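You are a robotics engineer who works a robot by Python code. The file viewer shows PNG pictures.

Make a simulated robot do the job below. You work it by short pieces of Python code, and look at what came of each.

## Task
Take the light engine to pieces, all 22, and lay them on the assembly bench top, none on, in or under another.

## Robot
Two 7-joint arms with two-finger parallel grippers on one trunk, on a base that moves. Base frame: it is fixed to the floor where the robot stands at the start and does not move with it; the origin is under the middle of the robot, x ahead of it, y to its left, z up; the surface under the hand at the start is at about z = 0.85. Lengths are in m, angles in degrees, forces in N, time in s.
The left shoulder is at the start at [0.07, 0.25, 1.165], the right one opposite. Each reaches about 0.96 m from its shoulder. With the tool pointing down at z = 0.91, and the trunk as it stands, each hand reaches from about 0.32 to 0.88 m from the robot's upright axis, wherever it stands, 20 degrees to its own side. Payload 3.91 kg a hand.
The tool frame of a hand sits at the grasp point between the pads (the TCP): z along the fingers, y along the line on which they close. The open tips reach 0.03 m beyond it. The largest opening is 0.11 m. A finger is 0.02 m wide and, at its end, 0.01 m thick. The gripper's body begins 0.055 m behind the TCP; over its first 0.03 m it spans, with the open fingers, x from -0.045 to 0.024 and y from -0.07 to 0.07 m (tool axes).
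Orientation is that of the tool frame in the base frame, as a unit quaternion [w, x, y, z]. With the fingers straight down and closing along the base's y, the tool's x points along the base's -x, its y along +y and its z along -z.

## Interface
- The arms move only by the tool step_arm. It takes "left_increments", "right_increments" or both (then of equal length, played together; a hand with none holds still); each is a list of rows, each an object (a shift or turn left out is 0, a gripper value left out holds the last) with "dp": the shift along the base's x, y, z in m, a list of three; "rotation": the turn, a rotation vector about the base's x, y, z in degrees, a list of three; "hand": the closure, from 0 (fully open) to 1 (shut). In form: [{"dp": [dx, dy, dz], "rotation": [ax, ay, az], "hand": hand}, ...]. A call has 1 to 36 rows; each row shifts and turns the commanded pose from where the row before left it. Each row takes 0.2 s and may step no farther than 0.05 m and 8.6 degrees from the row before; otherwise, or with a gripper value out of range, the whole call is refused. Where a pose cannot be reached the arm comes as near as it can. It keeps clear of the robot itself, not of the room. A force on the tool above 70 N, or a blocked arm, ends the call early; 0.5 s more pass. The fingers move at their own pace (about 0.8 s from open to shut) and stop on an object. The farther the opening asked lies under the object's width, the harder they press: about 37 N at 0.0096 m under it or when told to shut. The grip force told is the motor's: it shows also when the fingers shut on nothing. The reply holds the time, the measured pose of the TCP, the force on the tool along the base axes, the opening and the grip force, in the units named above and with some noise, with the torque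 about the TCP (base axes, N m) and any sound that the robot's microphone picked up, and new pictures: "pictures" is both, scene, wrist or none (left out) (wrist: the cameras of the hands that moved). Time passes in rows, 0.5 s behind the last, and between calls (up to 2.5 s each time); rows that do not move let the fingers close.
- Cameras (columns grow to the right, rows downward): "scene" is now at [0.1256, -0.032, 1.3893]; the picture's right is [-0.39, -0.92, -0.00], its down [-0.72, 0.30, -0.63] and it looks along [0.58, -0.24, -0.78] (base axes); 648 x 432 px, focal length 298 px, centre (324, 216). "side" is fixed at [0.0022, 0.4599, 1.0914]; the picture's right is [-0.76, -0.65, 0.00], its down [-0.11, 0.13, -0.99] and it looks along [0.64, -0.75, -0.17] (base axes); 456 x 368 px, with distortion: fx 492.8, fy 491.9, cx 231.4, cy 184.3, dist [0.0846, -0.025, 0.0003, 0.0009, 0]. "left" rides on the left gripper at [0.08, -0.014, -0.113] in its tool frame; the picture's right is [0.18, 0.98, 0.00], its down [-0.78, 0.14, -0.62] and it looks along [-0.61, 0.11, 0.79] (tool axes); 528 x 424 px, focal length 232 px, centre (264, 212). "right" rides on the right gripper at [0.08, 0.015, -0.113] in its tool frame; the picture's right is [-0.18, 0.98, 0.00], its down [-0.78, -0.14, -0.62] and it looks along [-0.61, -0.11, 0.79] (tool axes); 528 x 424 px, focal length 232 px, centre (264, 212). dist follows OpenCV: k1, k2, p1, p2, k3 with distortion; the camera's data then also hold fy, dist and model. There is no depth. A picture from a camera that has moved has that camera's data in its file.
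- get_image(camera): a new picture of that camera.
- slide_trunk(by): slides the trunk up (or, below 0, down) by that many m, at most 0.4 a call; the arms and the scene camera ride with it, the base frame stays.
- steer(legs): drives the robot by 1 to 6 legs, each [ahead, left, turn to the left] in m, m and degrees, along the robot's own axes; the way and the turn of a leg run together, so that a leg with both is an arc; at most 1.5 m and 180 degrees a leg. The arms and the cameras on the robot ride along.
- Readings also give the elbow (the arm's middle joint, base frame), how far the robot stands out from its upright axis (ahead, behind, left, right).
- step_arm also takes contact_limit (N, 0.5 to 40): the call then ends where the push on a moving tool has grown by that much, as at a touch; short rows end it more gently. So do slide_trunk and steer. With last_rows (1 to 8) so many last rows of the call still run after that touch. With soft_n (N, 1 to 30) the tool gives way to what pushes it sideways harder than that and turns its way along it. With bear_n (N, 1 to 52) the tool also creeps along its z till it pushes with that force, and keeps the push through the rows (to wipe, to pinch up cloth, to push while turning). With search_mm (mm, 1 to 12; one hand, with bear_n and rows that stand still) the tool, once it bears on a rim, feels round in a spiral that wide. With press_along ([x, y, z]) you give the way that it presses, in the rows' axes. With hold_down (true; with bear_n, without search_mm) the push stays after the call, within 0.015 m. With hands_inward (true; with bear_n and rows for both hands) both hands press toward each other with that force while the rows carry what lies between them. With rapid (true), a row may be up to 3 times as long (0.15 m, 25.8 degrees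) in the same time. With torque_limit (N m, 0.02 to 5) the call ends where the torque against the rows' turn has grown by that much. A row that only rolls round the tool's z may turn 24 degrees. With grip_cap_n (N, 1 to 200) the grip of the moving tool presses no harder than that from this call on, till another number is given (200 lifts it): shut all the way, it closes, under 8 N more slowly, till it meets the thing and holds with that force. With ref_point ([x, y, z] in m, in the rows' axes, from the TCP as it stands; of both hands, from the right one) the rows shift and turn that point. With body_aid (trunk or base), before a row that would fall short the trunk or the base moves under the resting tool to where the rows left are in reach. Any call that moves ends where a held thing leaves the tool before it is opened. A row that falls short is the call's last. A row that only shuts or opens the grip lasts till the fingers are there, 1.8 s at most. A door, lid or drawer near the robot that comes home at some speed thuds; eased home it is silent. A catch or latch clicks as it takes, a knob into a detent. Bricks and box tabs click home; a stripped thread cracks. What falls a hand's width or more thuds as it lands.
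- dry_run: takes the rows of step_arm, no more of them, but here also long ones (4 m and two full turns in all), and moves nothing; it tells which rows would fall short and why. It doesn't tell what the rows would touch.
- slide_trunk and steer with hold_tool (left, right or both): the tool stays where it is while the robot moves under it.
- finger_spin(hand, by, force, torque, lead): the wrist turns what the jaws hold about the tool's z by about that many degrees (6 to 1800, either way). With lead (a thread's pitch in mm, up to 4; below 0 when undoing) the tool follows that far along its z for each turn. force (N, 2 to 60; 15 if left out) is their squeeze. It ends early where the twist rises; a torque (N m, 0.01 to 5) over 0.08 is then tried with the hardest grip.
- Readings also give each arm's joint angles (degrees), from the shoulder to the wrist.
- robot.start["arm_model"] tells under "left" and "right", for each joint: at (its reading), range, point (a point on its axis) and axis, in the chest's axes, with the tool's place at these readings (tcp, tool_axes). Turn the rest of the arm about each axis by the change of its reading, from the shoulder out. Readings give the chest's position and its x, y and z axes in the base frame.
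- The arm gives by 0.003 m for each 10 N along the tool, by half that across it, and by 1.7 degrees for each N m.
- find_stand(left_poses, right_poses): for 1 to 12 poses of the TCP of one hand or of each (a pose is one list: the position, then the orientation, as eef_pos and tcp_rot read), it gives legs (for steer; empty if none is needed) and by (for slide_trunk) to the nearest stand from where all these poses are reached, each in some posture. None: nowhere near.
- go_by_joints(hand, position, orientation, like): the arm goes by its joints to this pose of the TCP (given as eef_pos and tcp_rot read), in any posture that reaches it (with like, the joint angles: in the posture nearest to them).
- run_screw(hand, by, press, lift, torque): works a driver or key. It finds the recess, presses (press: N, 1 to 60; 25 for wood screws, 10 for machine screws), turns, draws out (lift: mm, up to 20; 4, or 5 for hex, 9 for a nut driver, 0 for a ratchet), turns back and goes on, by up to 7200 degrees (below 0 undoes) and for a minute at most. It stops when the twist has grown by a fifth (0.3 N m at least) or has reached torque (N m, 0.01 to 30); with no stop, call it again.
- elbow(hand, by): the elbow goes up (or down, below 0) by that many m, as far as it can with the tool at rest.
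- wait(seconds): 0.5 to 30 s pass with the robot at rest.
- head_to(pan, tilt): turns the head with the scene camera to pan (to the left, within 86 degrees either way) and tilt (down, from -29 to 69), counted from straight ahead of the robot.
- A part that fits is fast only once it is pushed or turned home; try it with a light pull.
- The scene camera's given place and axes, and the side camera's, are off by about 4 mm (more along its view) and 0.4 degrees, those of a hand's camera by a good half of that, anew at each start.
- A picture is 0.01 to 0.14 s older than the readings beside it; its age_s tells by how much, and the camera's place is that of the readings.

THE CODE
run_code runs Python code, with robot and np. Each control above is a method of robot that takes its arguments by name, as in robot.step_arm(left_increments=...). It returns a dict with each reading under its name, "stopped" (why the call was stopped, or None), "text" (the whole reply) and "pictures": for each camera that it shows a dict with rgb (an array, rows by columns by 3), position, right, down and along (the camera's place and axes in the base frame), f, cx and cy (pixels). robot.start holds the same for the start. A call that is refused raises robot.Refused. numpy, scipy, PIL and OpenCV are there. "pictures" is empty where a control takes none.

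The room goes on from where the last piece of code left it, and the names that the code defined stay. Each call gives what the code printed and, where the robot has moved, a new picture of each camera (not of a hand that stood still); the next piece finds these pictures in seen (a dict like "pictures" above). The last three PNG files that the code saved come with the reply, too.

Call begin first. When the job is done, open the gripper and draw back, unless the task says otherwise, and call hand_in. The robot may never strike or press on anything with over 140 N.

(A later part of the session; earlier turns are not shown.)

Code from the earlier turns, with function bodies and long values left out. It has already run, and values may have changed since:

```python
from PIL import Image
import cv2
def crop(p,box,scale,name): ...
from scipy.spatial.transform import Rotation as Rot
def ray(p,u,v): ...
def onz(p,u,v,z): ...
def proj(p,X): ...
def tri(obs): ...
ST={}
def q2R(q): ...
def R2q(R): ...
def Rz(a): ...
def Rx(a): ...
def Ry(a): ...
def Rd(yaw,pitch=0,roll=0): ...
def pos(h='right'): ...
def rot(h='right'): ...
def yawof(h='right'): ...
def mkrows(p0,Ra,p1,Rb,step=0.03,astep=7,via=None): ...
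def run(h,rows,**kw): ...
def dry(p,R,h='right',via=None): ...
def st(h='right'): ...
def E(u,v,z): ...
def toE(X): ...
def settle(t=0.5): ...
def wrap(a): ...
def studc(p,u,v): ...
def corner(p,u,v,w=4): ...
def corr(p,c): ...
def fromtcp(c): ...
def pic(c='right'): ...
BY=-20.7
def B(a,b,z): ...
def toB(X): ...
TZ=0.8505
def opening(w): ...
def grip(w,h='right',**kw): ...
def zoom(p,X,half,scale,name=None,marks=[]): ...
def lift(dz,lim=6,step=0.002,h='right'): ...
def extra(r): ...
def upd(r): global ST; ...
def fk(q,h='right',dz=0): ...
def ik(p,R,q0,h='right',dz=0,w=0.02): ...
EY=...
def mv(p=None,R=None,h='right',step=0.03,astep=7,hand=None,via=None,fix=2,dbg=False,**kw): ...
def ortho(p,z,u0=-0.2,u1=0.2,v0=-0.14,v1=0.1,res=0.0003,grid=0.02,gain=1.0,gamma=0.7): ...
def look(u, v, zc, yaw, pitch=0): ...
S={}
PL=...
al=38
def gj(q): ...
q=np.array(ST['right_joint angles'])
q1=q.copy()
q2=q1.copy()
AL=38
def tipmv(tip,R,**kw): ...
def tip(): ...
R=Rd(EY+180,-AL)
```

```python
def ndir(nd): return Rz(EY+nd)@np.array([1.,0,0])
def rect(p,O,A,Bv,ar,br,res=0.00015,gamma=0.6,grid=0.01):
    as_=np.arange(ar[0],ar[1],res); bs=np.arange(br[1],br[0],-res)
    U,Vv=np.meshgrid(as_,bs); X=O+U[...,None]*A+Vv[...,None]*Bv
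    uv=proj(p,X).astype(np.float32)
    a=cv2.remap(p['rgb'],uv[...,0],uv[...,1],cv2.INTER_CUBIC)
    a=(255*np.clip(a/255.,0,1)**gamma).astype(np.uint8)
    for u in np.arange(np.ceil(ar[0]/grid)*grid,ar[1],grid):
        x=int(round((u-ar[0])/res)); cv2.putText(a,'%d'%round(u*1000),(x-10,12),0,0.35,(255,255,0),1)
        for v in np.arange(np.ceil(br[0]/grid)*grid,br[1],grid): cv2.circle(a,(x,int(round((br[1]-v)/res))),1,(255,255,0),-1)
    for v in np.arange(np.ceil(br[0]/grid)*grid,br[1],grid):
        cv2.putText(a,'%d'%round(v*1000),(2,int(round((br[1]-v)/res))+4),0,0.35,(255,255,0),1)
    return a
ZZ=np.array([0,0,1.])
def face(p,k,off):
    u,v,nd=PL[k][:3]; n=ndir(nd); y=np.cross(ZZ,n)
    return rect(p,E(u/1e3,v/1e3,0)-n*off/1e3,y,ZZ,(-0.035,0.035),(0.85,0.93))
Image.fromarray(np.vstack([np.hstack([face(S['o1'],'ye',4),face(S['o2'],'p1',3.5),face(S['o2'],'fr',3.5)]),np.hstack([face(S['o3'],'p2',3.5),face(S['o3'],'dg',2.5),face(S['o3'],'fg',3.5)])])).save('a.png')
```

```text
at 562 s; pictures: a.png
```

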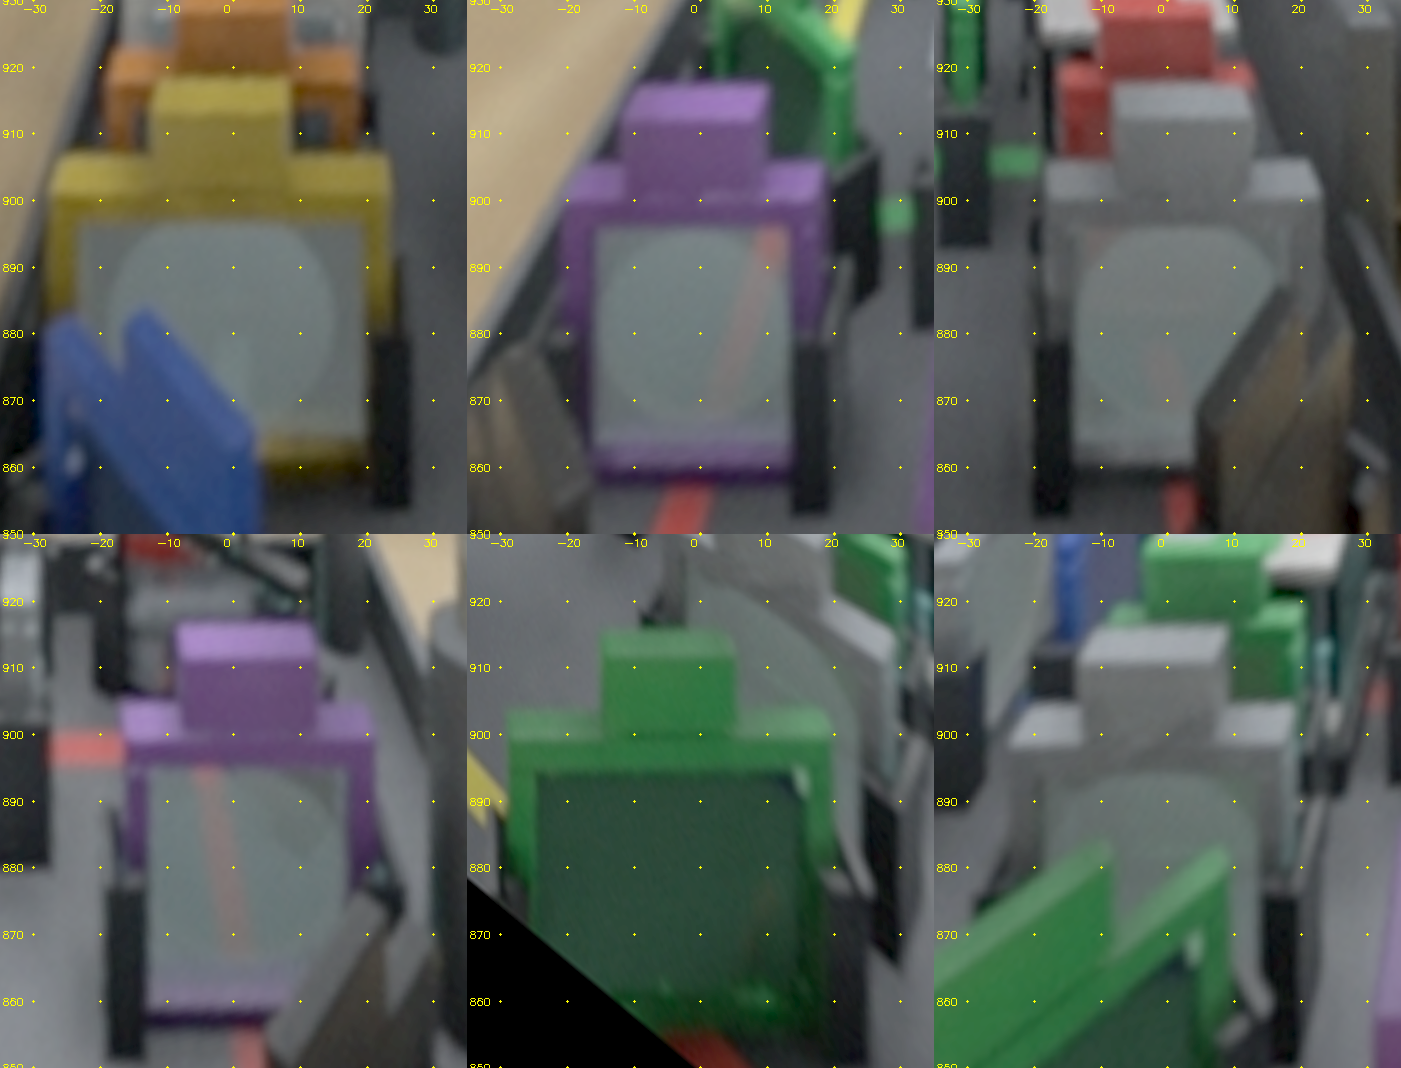

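```python
CUR={'yaw':EY+180,'pitch':-AL}
def ypnow():
    R=rot(); yaw=yawof(); z=Rz(-yaw)@R[:,2]; 
    if yaw<-110: yaw+=360
    return yaw,np.degrees(np.arctan2(-z[0],-z[2]))
def path(wps,step=0.025,astep=6,**kw):
    # waypoints (tip,yaw,pitch), linear in tip, yaw and pitch
    t0=tip(); y0,p0=ypnow(); rows=[]; Pp=pos(); Rp=rot()
    for t1,y1,p1 in wps:
        t1=np.array(t1,float); n=max(1,int(np.ceil(max(np.linalg.norm(t1-t0)/step,np.hypot(y1-y0,p1-p0)/astep))))
        for i in range(1,n+1):
            f=i/n; R=Rd(y0+f*(y1-y0),p0+f*(p1-p0)); Pn=t0+f*(t1-t0)-0.03*R[:,2]
            rows.append({'dp':(Pn-Pp).tolist(),'rotation':Rot.from_matrix(R@Rp.T).as_rotvec(degrees=True).tolist()}); Pp,Rp=Pn,R
        t0,y0,p0=t1,y1,p1
    if len(rows)<=36:
        d=robot.dry_run(right_increments=rows)['text']
        if 'every row is in reach' not in d: print(d); raise RuntimeError('not reachable')
    r=run('right',rows,**kw); sp=r['stopped']; settle(0.8); return sp
TH=dict(m1=5,m2=5,m3=5,db=5,dg=5,p1=7,p2=7,fr=7,fg=7,fb=7,pr=5,pg=5,pb=5,ye=8,og=9,w1=6,w2=6)
ZS=0.901
def Qof(k):
    u,v,nd=PL[k]; return E(u/1e3,v/1e3,ZS)-ndir(nd)*TH[k]/2e3
def toolview(p,zt,name=None,gamma=0.55,half=0.04):
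    # picture rectified on the vertical plane through the tool-axis point at zt beyond the tips
    R=p['R']; O=p['tcp']+(0.03+zt)*R[:,2]; y=R[:,1].copy(); y[2]=0; y/=np.linalg.norm(y)
    a=rect(p,O,y,ZZ,(-half,half),(-0.035,0.025),res=0.0001,gamma=gamma,grid=0.005)
    h,w=a.shape[:2]; cv2.drawMarker(a,(int(half/0.0001),250),(255,0,0),cv2.MARKER_CROSS,20,1)
    if name: Image.fromarray(a).save(name)
    return a
def pre(k,back=0.02,w=0.032):
    u,v,nd=PL[k]; R=Rd(EY+nd,-AL); t=Qof(k)-back*R[:,2]
    y0,p0=ypnow(); t0=tip()
    path([(np.r_[t0[:2],max(t0[2],0.97)],y0,p0),(np.r_[t[:2],0.97],EY+nd,-AL)])
    grip(w); tipmv(t+[0,0,0.015],R,fix=0,step=0.015); tipmv(t,R,step=0.005,contact_limit=4); st()
    return pic()
p=pre('db')
toolview(p,0.02,'a.png')
w=ST['right_grip_width']/2
mk=[p['tcp']+p['R']@[x,y,z] for x in(-0.01,0.01) for y in(-w,w) for z in(0.03,0.01)]
zoom(p,(264,170),70,7,'b.png',mk);
```

```text
off by [-0.1243 -1.8586 -0.9005] 0.47
  off by [0.2757 2.4414 0.0995] 0.26
right p [ 0.6196 -0.2233  0.9405] yaw 101.4 z [-0.1207  0.6022 -0.7891] F [-0.9, -0.4, 0.6] M [-0.01, 0.02, 0.0] w 0.0327 ff 0.2 q [69.5, 47.7, -87.2, 82.3, 116.1, -63.9, -79.4]
at 573 s; pictures: scene, right, side, a.png, b.png
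```

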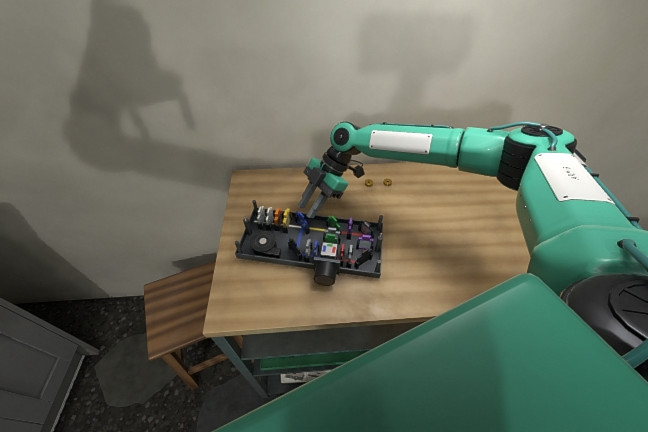

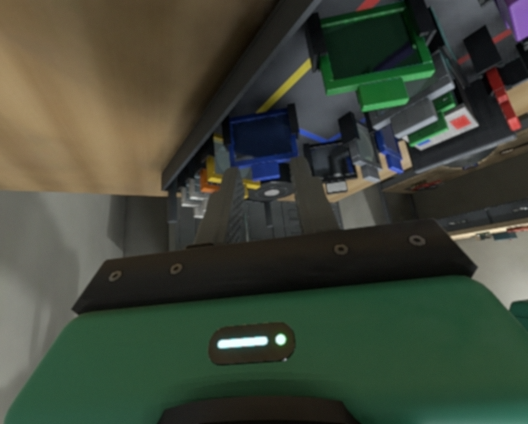

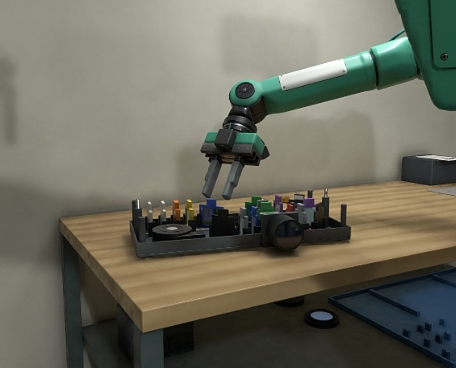

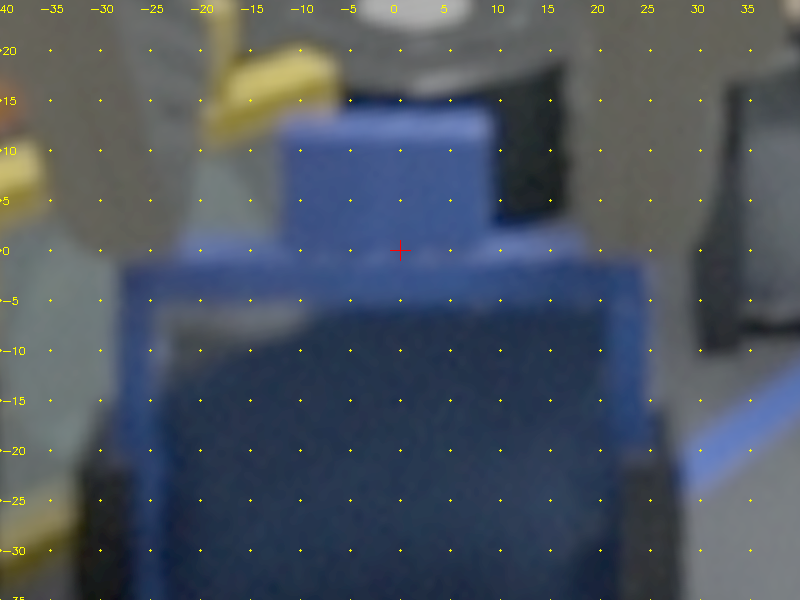

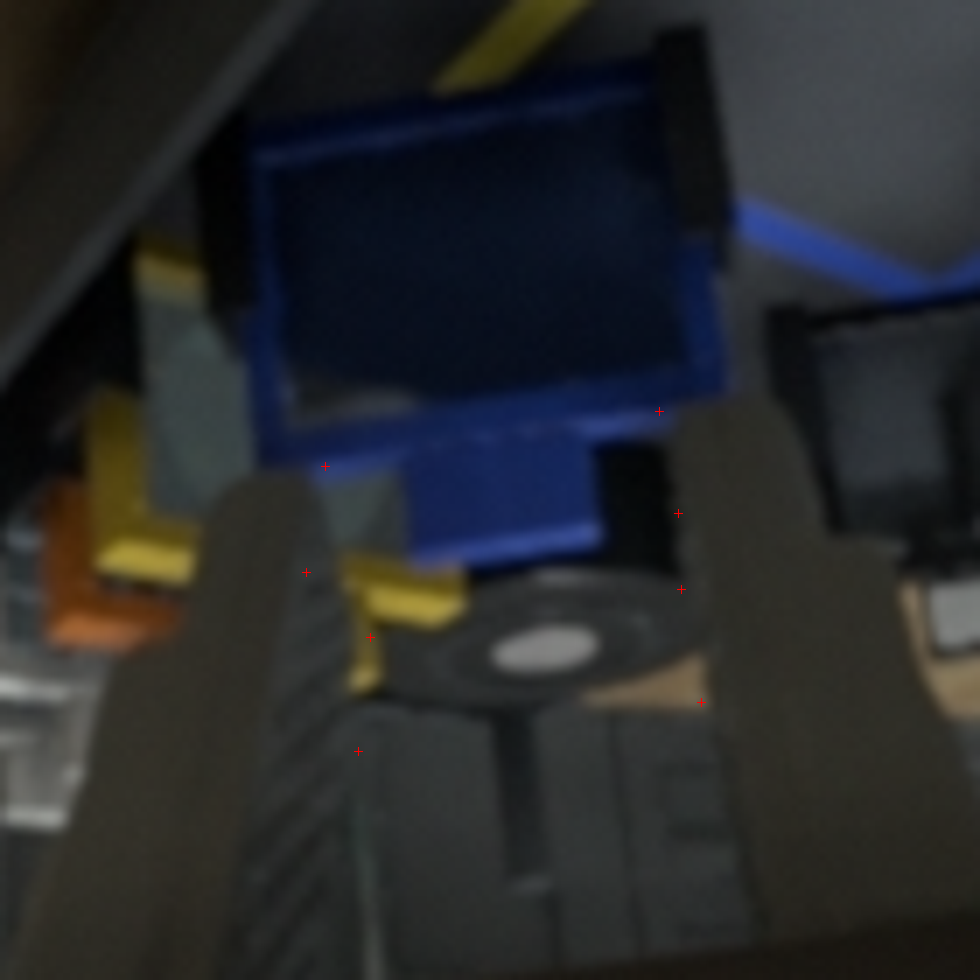

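```python
R=rot(); p0=pos()
def show(tag): print(tag,np.round(R.T@(pos()-p0)*1000,1),np.round(R.T@Rot.from_matrix(rot()@R.T).as_rotvec(degrees=True),2),ST['right_joint angles'])
for i in range(2):
    run('right',[{'dp':[0,0,0]}]); show('zero'); settle(0.8); show('  s')
for d in (-1,-1,-1,1,1,1):
    run('right',[{'dp':(R[:,1]*d*0.001).tolist()}]); show(d); settle(0.8); show('  s')
```

```text
zero [0. 0. 0.] [0. 0. 0.] [69.5, 47.7, -87.2, 82.3, 116.1, -63.9, -79.4]
  s [ 0.   0.  -0.1] [0. 0. 0.] [69.5, 47.7, -87.2, 82.3, 116.1, -63.9, -79.4]
zero [ 0.1  0.  -0.1] [0. 0. 0.] [69.5, 47.7, -87.2, 82.3, 116.1, -63.9, -79.4]
  s [0. 0. 0.] [0. 0. 0.] [69.5, 47.7, -87.2, 82.3, 116.1, -63.9, -79.4]
-1 [3.2 0.9 0.1] [0. 0. 0.] [69.4, 47.4, -87.6, 81.8, 116.4, -63.6, -79.9]
  s [ 3.   0.7 -0.3] [ 0.07  0.08 -0.02] [69.5, 47.5, -87.6, 81.8, 116.4, -63.6, -79.9]
-1 [ 1.5 -1.7  0.5] [0. 0. 0.] [69.5, 47.3, -87.5, 81.6, 116.4, -63.7, -79.9]
  s [ 1.3 -1.7  0.5] [0. 0. 0.] [69.5, 47.3, -87.6, 81.6, 116.4, -63.7, -79.9]
-1 [ 1.3 -1.7  0.5] [ 0.07  0.08 -0.02] [69.5, 47.3, -87.6, 81.6, 116.4, -63.7, -79.9]
  s [ 1.3 -1.7  0.5] [0. 0. 0.] [69.5, 47.3, -87.6, 81.6, 116.4, -63.7, -79.9]
1 [ 1.5 -1.3  0.3] [ 0.07  0.08 -0.02] [69.5, 47.4, -87.5, 81.6, 116.4, -63.7, -79.9]
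  s [ 1.6 -1.3  0.3] [0. 0. 0.] [69.4, 47.4, -87.5, 81.6, 116.4, -63.7, -80.0]
1 [ 1.  -0.3 -1.6] [ 0.07  0.08 -0.02] [69.4, 47.6, -87.5, 82.0, 116.3, -63.6, -79.8]
  s [ 1.1 -0.2 -1.6] [0. 0. 0.] [69.4, 47.6, -87.5, 82.0, 116.3, -63.6, -79.8]
1 [0.5 1.8 0.2] [ 0.07  0.08 -0.02] [69.4, 47.7, -87.5, 82.3, 116.3, -63.5, -79.7]
  s [0.6 1.8 0.2] [0. 0. 0.] [69.4, 47.7, -87.5, 82.3, 116.3, -63.5, -79.7]
at 584 s; pictures: scene, side
```

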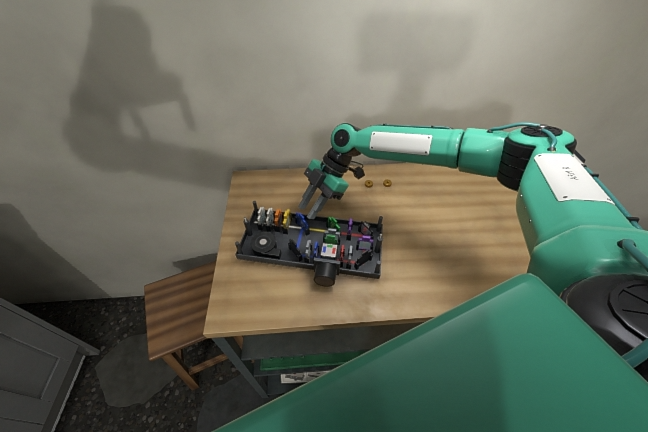

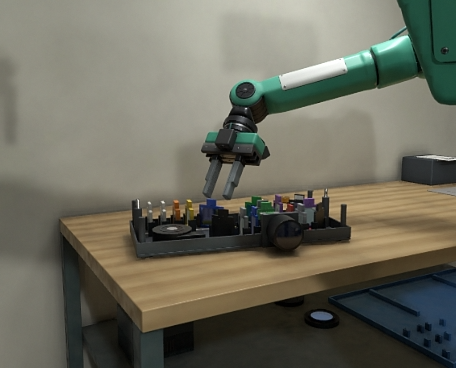

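```python
def servo(t,R,tol=(0.001,0.0007,0.001),n=8,g=0.5):
    for i in range(n):
        e=R.T@(t-tip()); rv=Rot.from_matrix(R@rot().T).as_rotvec(degrees=True)
        if np.all(np.abs(e)<=tol) and np.linalg.norm(rv)<0.8: break
        gg=1.0 if np.linalg.norm(e)>0.004 else g
        if np.linalg.norm(rv)<0.6: rv=rv*0
        d=R@e*gg - np.cross(np.radians(rv*g),0.03*R[:,2])
        run('right',[{'dp':d.tolist(),'rotation':(rv*g).tolist()}]); settle(0.5)
    e=R.T@(t-tip()); print('servo',i,np.round(e*1000,1)); return e
def meas(p,zt,dy,dz):
    R=p['R']; O=p['tcp']+(0.03+zt)*R[:,2]; y=R[:,1].copy(); y[2]=0; y/=np.linalg.norm(y)
    return O+y*dy/1e3+ZZ*dz/1e3
def force(t=1.0):
    settle(t); return np.array(ST['right_mean force'])
def touch(Q,R,xo=-0.001):
    t=Q+xo*R[:,0]
    tipmv(t-0.007*R[:,2],R,step=0.004,fix=0,contact_limit=3); servo(t-0.007*R[:,2],R,n=4)
    r=run('right',[{'dp':(R[:,2]*0.001).tolist()}]*12,contact_limit=2.5); sp=r['stopped']
    F=force(); print('touch at',np.round(R.T@(tip()-Q)*1000,1),'F',R.T@F,'tipE',toE(tip()))
    return sp
R=Rd(EY+135,-AL); Q=meas(p,0.02,-1.3,-1.2); print(toE(Q),toE(Qof('db')))
touch(Q,R)
p=pic(); toolview(p,0,'a.png'); q=pic('side'); zoom(q,tip(),40,10,'b.png');
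```

```text
[-0.0372  0.0435  0.8998] [-0.0342  0.0438  0.901 ]
  off by [ 0.7028 -0.9934  0.3849] 0.42
servo 0 [-0.5  0.7  1. ]
STOPPED: stopped in row 7 (right hand): the force on the tool changed by as much as was asked; the commanded pose now l
touch at [-1.6 -1.1 -2.4] F [-0.1741  0.4743 -0.4351] tipE [-0.0378  0.0445  0.9027]
at 589 s; pictures: scene, right, side, a.png, b.png
```

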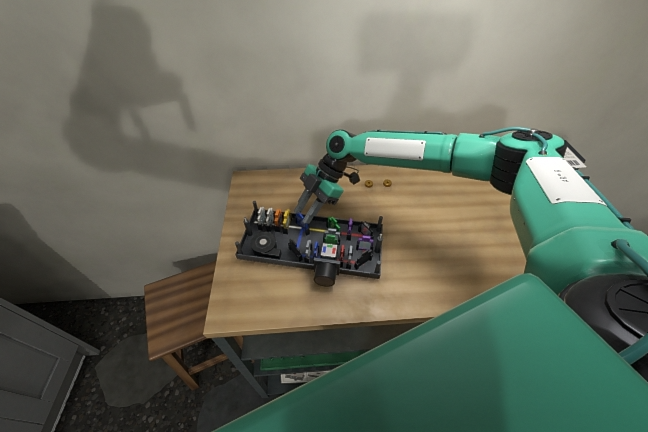

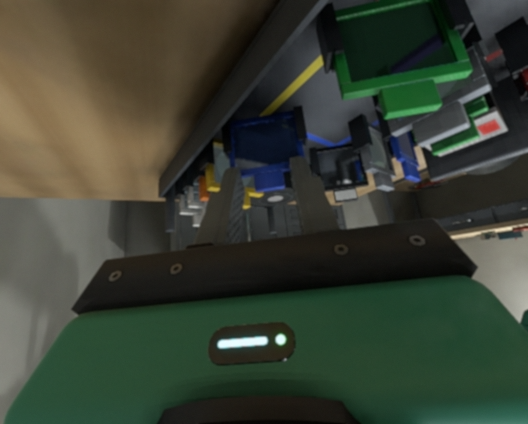

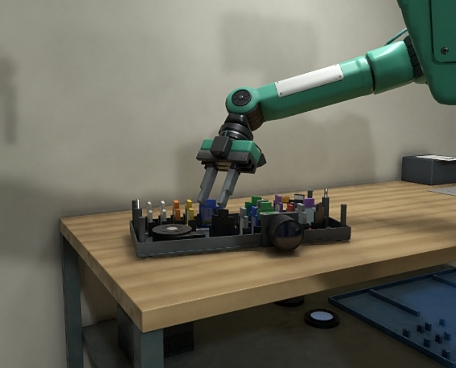

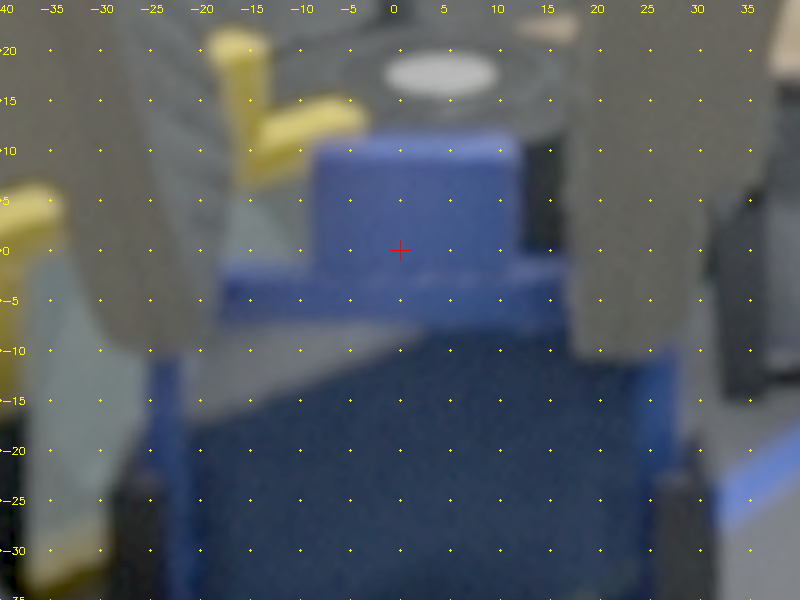

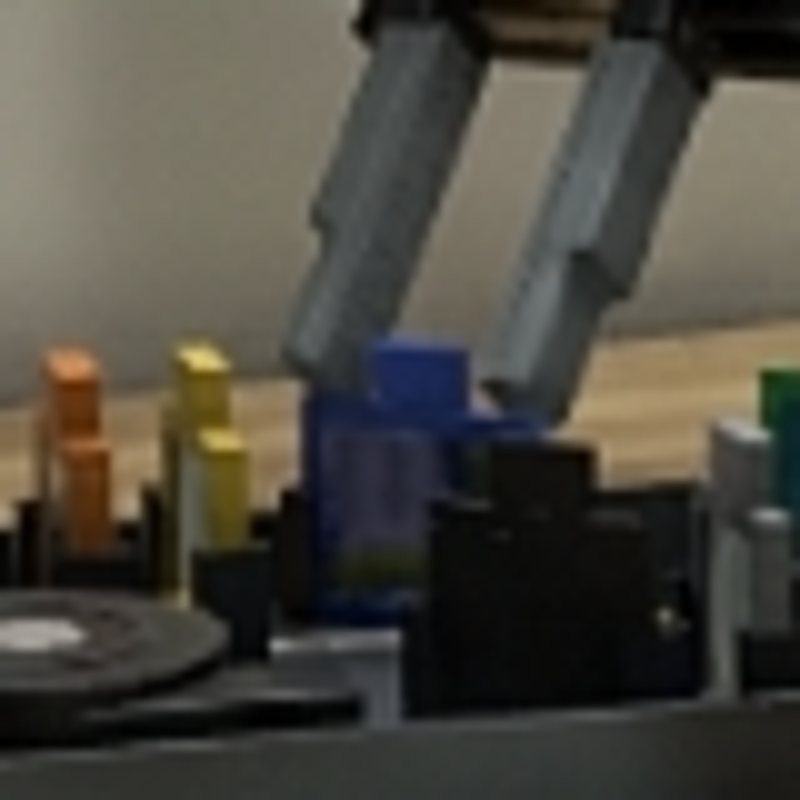

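```python
t=tip()+R@[0.002,0.0017,-0.0003]
servo(t,R)
p=pic(); a1=toolview(p,0)
F0=force(); grip(0,grip_cap_n=15); F=force(); print('F',R.T@F0,R.T@F, R.T@(tip()-t)*1000); st()
p=pic(); a2=toolview(p,0); Image.fromarray(np.hstack([a1,a2])).save('a.png')
```

```text
servo 3 [-0.6  0.   0.8]
F [-1.2915 -1.6841 -2.5569] [ 0.4653 -2.9963 -0.4143] [-1.5721  0.3061 -0.2735]
right p [ 0.6174 -0.2123  0.9264] yaw 100.7 z [-0.1088  0.6098 -0.7851] F [2.5, 0.0, -0.3] M [0.08, -0.09, -0.06] w 0.0191 ff 13.3 q [67.7, 46.6, -87.1, 82.0, 115.4, -61.6, -79.4]
at 595 s; pictures: scene, right, side, a.png
```

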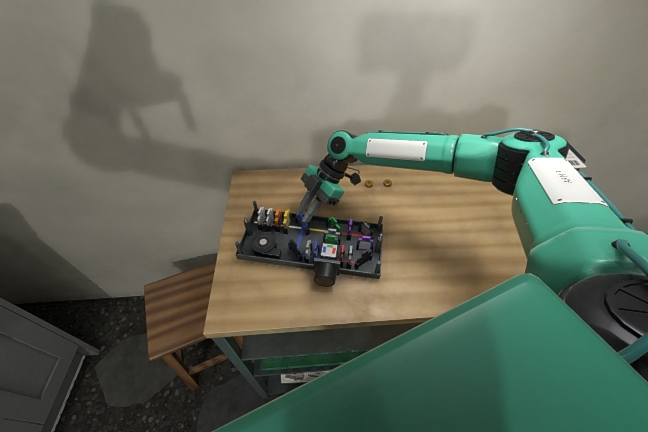

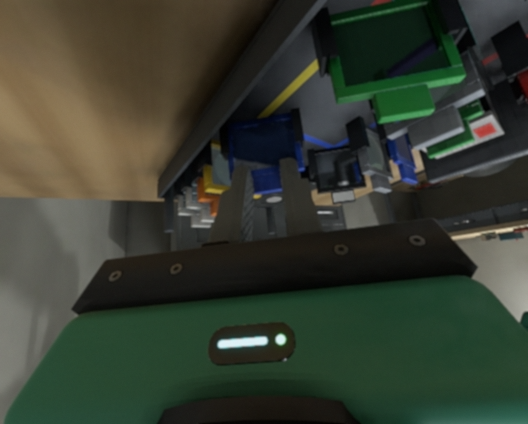

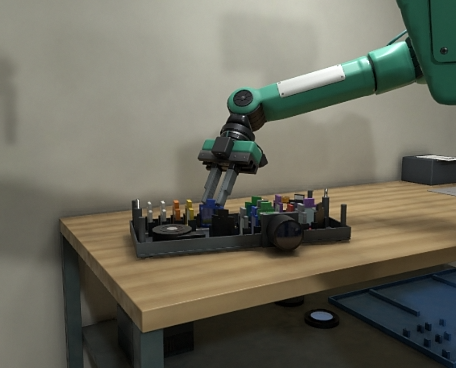

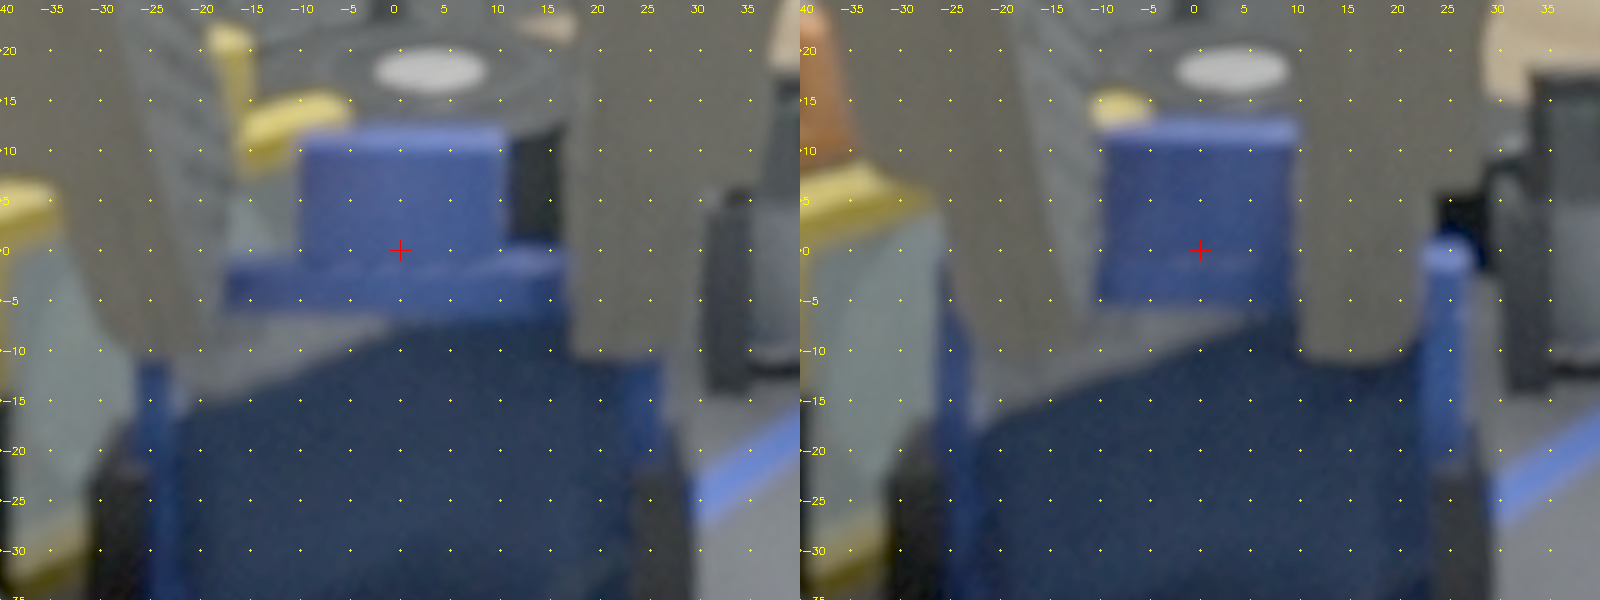

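```python
def relax(n=4,lim=1.5):
    for i in range(n):
        F=force(0.8); 
        if np.linalg.norm(F[:2])<lim: break
        d=F*0.00015; d[2]=0; run('right',[{'dp':d.tolist()}])
    print('relax',i,F)
def pull(dz=0.03,lim=6,seg=0.01):
    z0=tip()[2]
    while tip()[2]<z0+dz-0.002:
        sp=lift(seg,lim=lim,step=0.001); print('  pull',round((tip()[2]-z0)*1000,1),ST['right_mean force'],ST['right_moment'],ST['right_grip_width'])
        if sp: return sp
relax(); sp=pull()
p=pic(); toolview(p,0,'a.png'); q=pic('side'); zoom(q,tip()-[0,0,0.02],40,10,'b.png');
```

```text
relax 3 [-0.87 -0.65  2.23]
  pull 8.0 [0.0, 0.37, -0.13] [-0.01, 0.01, 0.01] 0.0191
  pull 19.1 [0.03, 0.1, 0.27] [0.02, 0.02, 0.02] 0.0191
  pull 30.2 [0.36, -0.06, -0.49] [-0.02, -0.06, 0.01] 0.0191
at 608 s; pictures: scene, right, side, a.png, b.png
```

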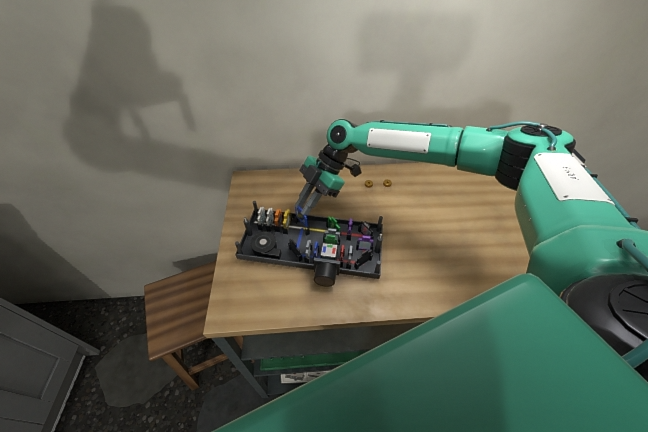

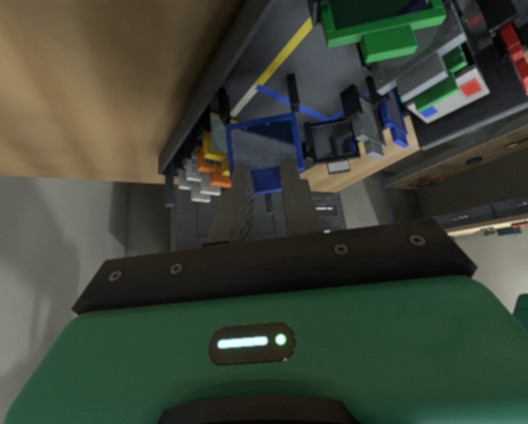

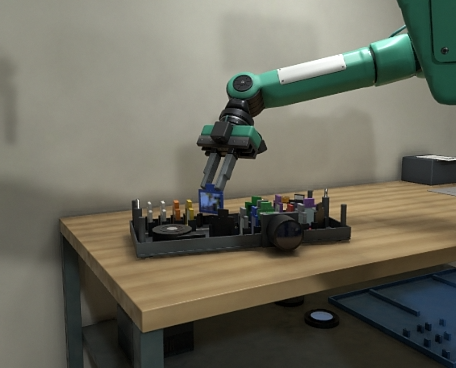

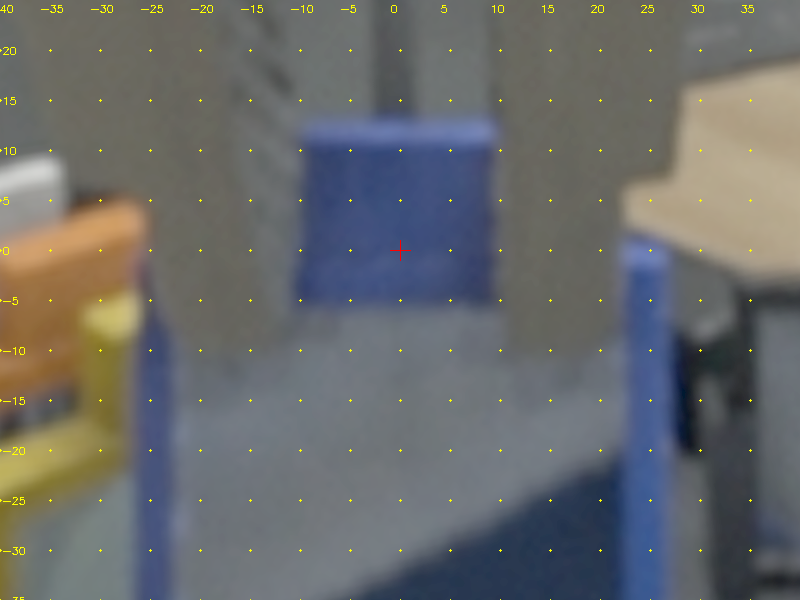

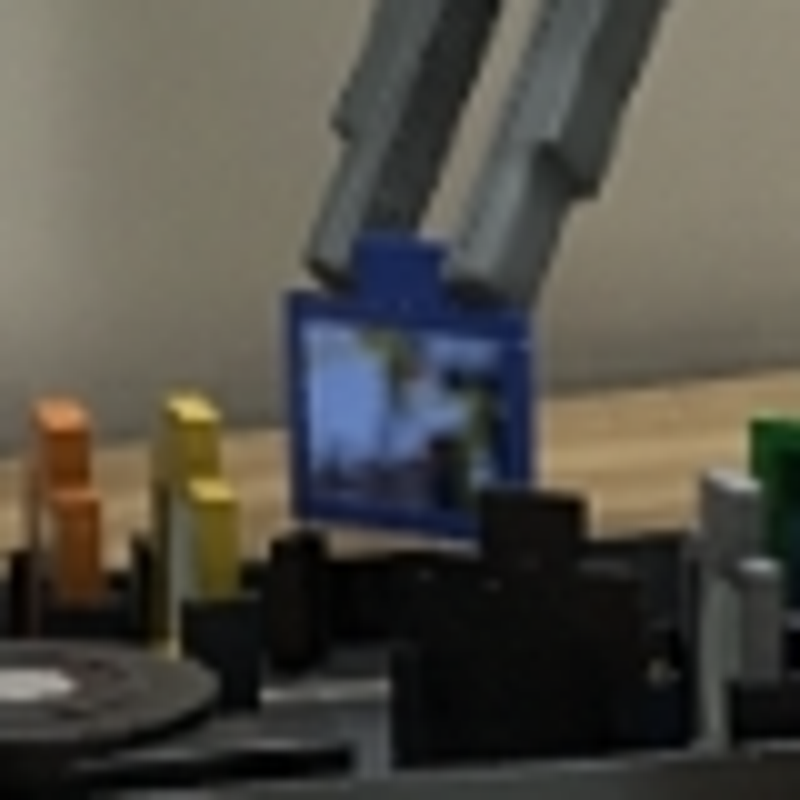

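```python
RD=-15; RYAW=BY+RD+180; RP=90-AL-2
SLOTS=[(a,b) for b in(0.44,0.35,0.26) for a in(0.57,0.645,0.72,0.795,0.865)]+[(0.72,0.17),(0.795,0.17),(0.865,0.17)]
def slot_tip(i,z):
    a,b=SLOTS[i]; return B(a,b,z)-0.016*(Rz(BY+RD)@[1.,0,0])
def carry(i):
    y0,p0=ypnow(); t0=tip()
    path([(np.r_[t0[:2],1.0],y0,p0)],step=0.015)
    mid=B(0.60,0.30,1.0)
    path([(mid,(y0+RYAW)/2,0)])
    path([(slot_tip(i,0.97),RYAW,RP)])
    path([(slot_tip(i,TZ+0.03),RYAW,RP)],step=0.015); st()
r=robot.head_to(pan=-42,tilt=48); upd(r)
carry(0)
p=pic(); zoom(p,(264,150),110,4,'a.png'); sc=pic('scene'); zoom(sc,tip(),70,6,'b.png');
```

```text
right p [ 0.6129 -0.5549  0.8995] yaw 144.3 z [ 0.6185 -0.4467 -0.6464] F [-0.3, -0.4, -0.2] M [0.01, 0.04, 0.01] w 0.0191 ff 14.3 q [65.9, 69.2, -100.2, 96.3, 15.9, -54.3, -77.0]
at 622 s; pictures: scene, right, side, a.png, b.png
```

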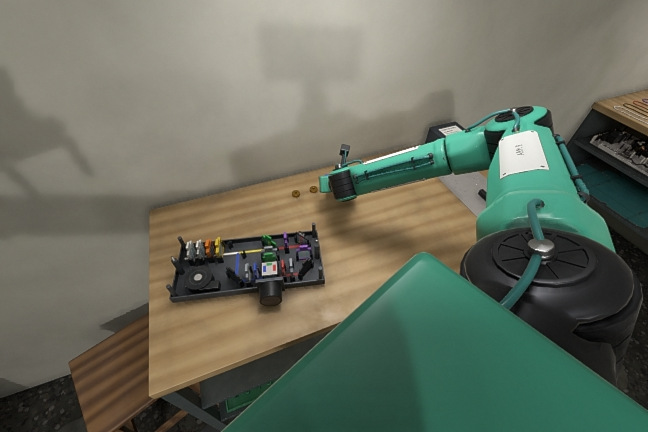

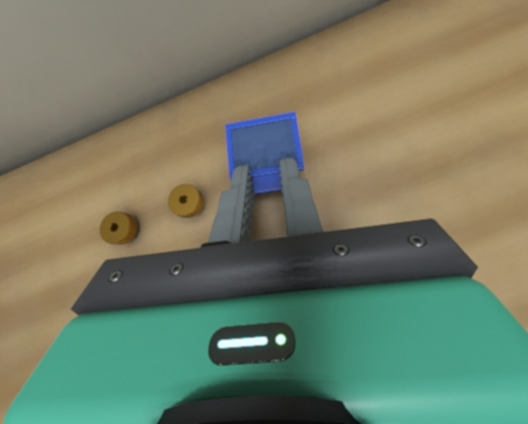

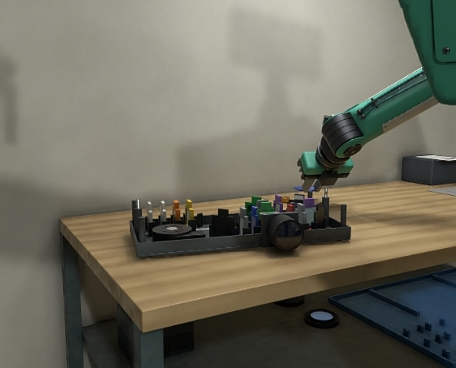

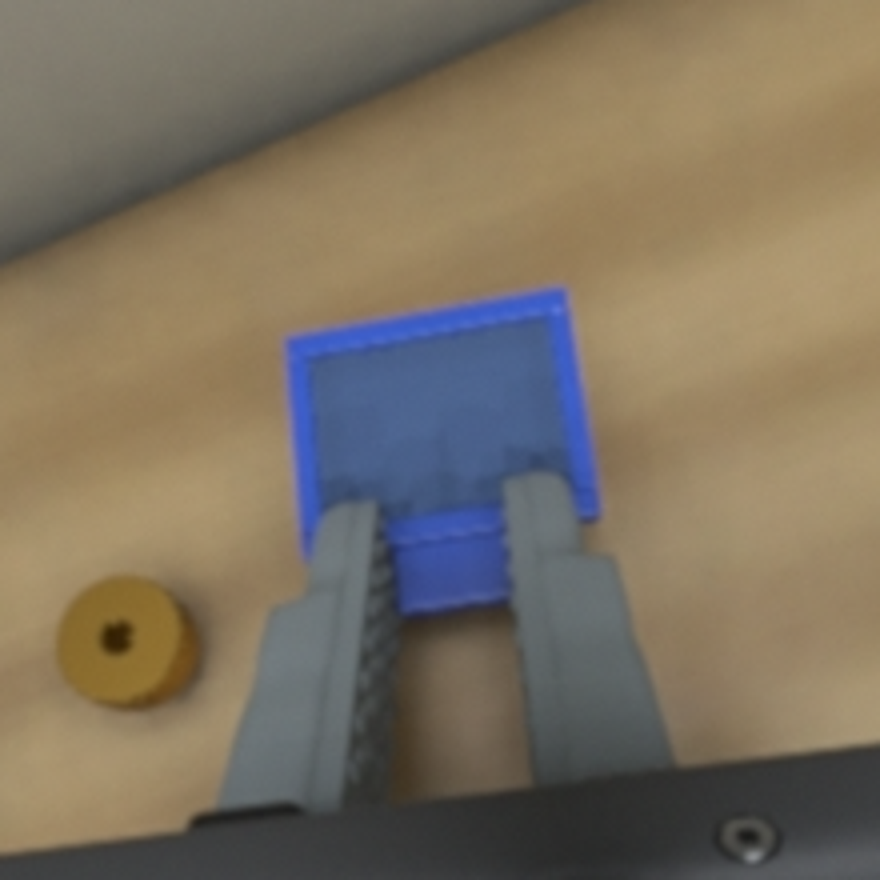

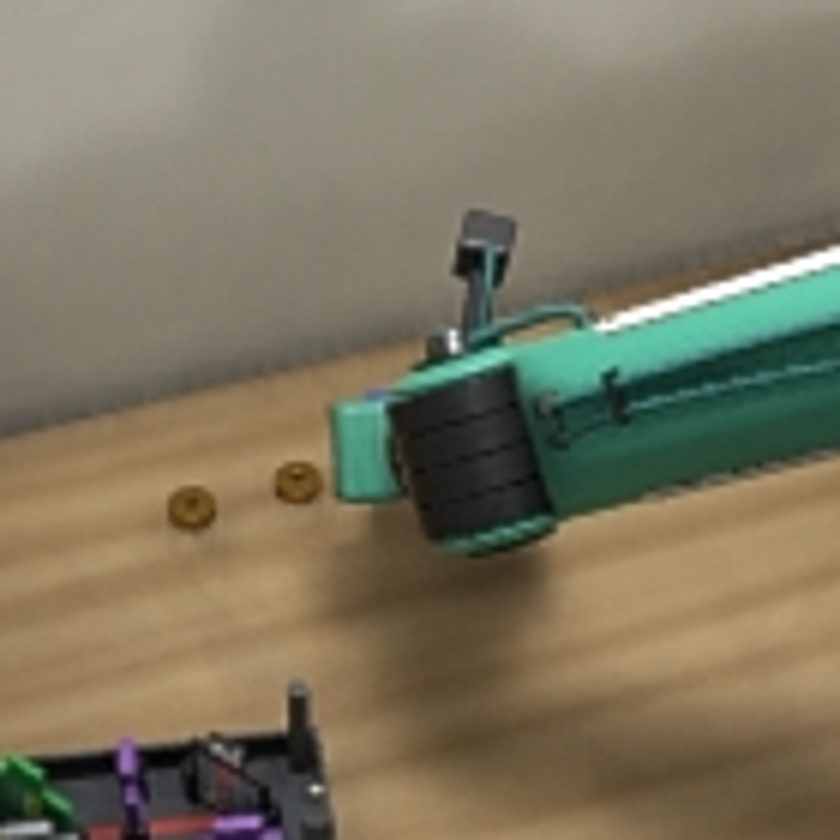

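```python
def laydown(w=0.030):
    mv(pos()+[0,0,TZ+0.014-tip()[2]],Rd(RYAW,RP),step=0.004,fix=0,contact_limit=3)
    for it in range(3):
        sp=lift(-0.012,lim=2.5,step=0.001); h=(tip()[2]-TZ)*1000; print('  tip height',round(h,1),ST['right_mean force'])
        if sp and h<11: break
    else: raise RuntimeError('no touch at the expected height')
    a1=zoom(pic(),(264,150),70,4)
    grip(w); a2=zoom(pic(),(264,150),70,4)
    R=rot(); mv(pos()-0.03*R[:,2]+[0,0,0.004],R,step=0.006,fix=0)
    mv(pos()+[0,0,0.05],R,step=0.02,fix=0)
    p=pic(); a3=zoom(p,(264,200),140,2)
    Image.fromarray(np.hstack([a1,a2,a3])).save('c.png')
laydown()
```

```text
off by [-0.5     1.      0.6068] 0.4
STOPPED: stopped in row 10 (right hand): the force on the tool changed by as much as was asked; the commanded pose now 
  tip height 7.4 [-0.38, 0.19, 0.71]
  off by [-1.5  0.8  0.9] 0.0
at 633 s; pictures: scene, right, side, c.png
```

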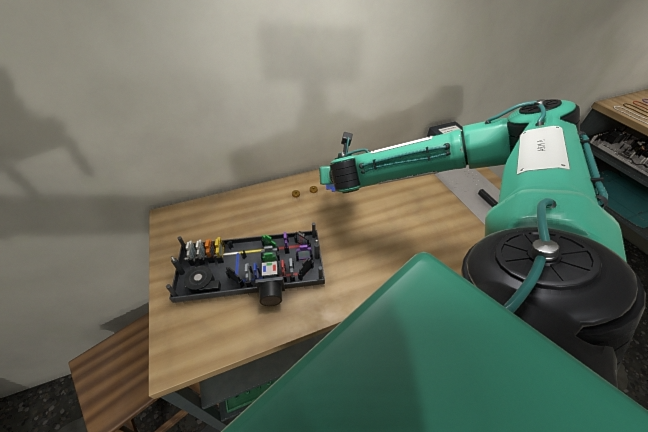

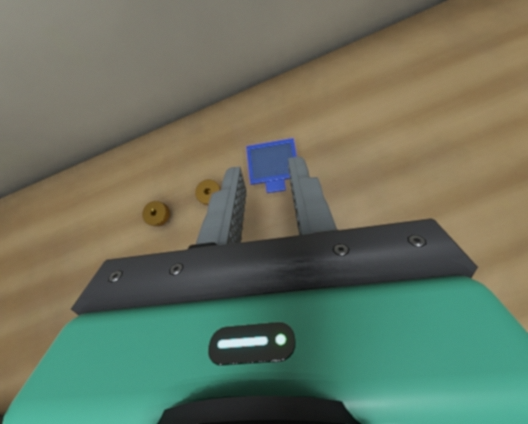

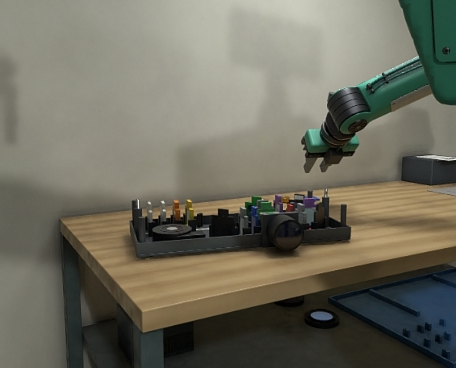

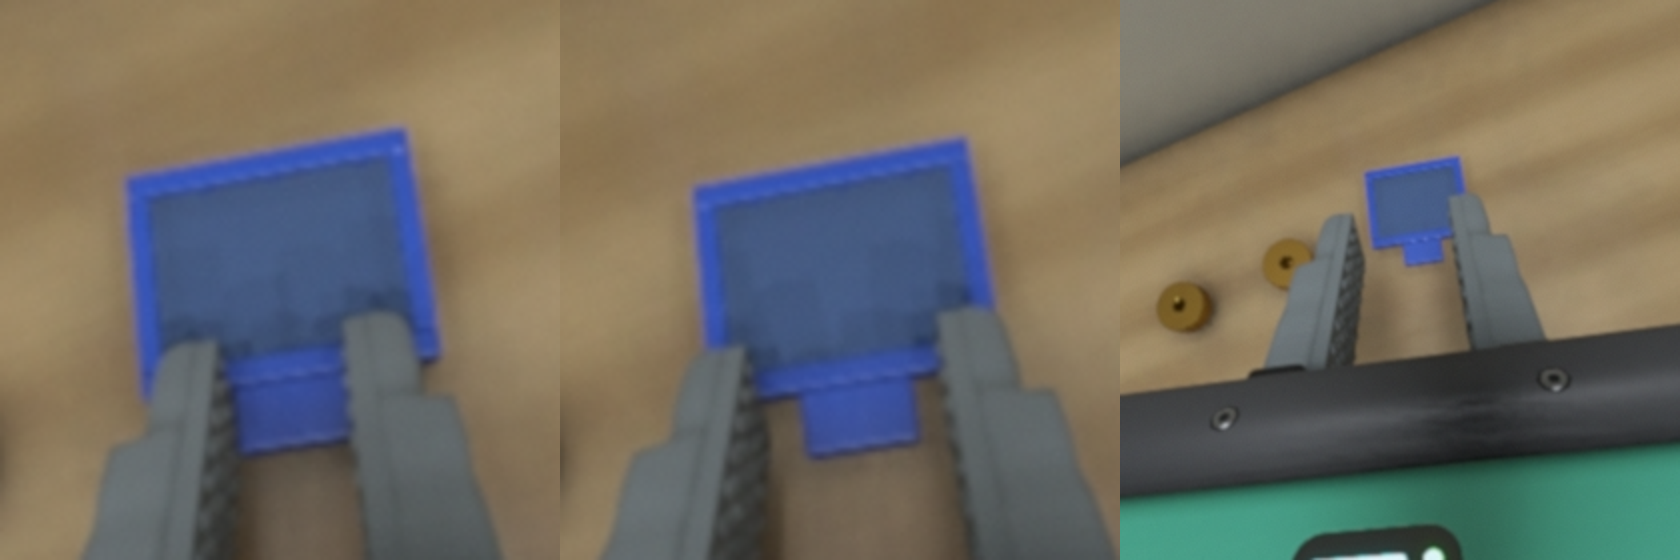

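```python
RP=49
PL.update(ye=(-76.5,43.5,90),og=(-101.5,43.5,90),w2=(-126.5,43.5,90),w1=(-151.5,43.5,90),dg=(53.5,43,135),p1=(95.5,42.5,90),m1=(139,42,135),p2=(139,-1,180),m2=(139,-44,45),
          fr=(106.5,-44,90),pr=(86.5,-44,90),fg=(53.5,8.5,180),pg=(53.5,-11,180),pb=(19,-44,90),fb=(-1,-44,90),m3=(-36.5,-44,135))
def xQ(k): return min(2.0,(TH[k]+2)/0.788-10)/1e3
def approach(k,w=0.032):
    global RG,KG
    u,v,nd=PL[k]; R=Rd(EY+nd,-AL); Q=Qof(k); RG=R; KG=k
    t=Q-xQ(k)*R[:,0]; t1=t-0.02*R[:,2]
    y0,p0=ypnow(); t0=tip()
    if p0>0: path([(np.r_[t0[:2],0.98],y0,p0),(B(0.58,0.28,1.0),(y0+EY+nd)/2,0)])
    path([(np.r_[t1[:2],0.975],EY+nd,-AL)])
    grip(w); path([(t1+[0,0,0.012],EY+nd,-AL)],step=0.015)
    if tipmv(t1,R,step=0.004,fix=0,contact_limit=3): raise RuntimeError('early touch')
    a0=toolview(pic(),0.02)
    if tipmv(t-0.007*R[:,2],R,step=0.003,fix=0,contact_limit=3): print('EARLY TOUCH')
    else:
        servo(t-0.007*R[:,2],R,n=4)
        r=run('right',[{'dp':(R[:,2]*0.001).tolist()}]*11,contact_limit=2.5)
    F=force(); print('touch at',np.round(R.T@(tip()-Q)*1000,1),'F',R.T@F,'tipE',toE(tip()),'want shoulder at',round(-xQ(k)*1100,1))
    a1=toolview(pic(),0); Image.fromarray(np.hstack([a0,a1])).save('a.png'); st()
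approach('ye')
```

```text
off by [-1.2898  0.7655  2.1681] 0.29
  off by [-1.2468  0.9178 -0.4877] 0.38
servo 2 [ 0.1 -0.1  0.8]
STOPPED: stopped in row 11 (right hand): the force on the tool changed by as much as was asked; the commanded pose now 
touch at [-1.6 -0.   1.9] F [ 0.0516  0.0273 -0.2179] tipE [-0.075   0.0435  0.9005] want shoulder at -2.2
right p [ 0.6255 -0.1768  0.9242] yaw 56.0 z [ 0.3448  0.5074 -0.7897] F [0.2, -0.2, -0.5] M [0.05, -0.02, 0.02] w 0.032 ff 0.0 q [64.7, 49.6, -87.6, 99.0, 75.1, -38.3, -7.4]
at 656 s; pictures: scene, right, side, a.png
```

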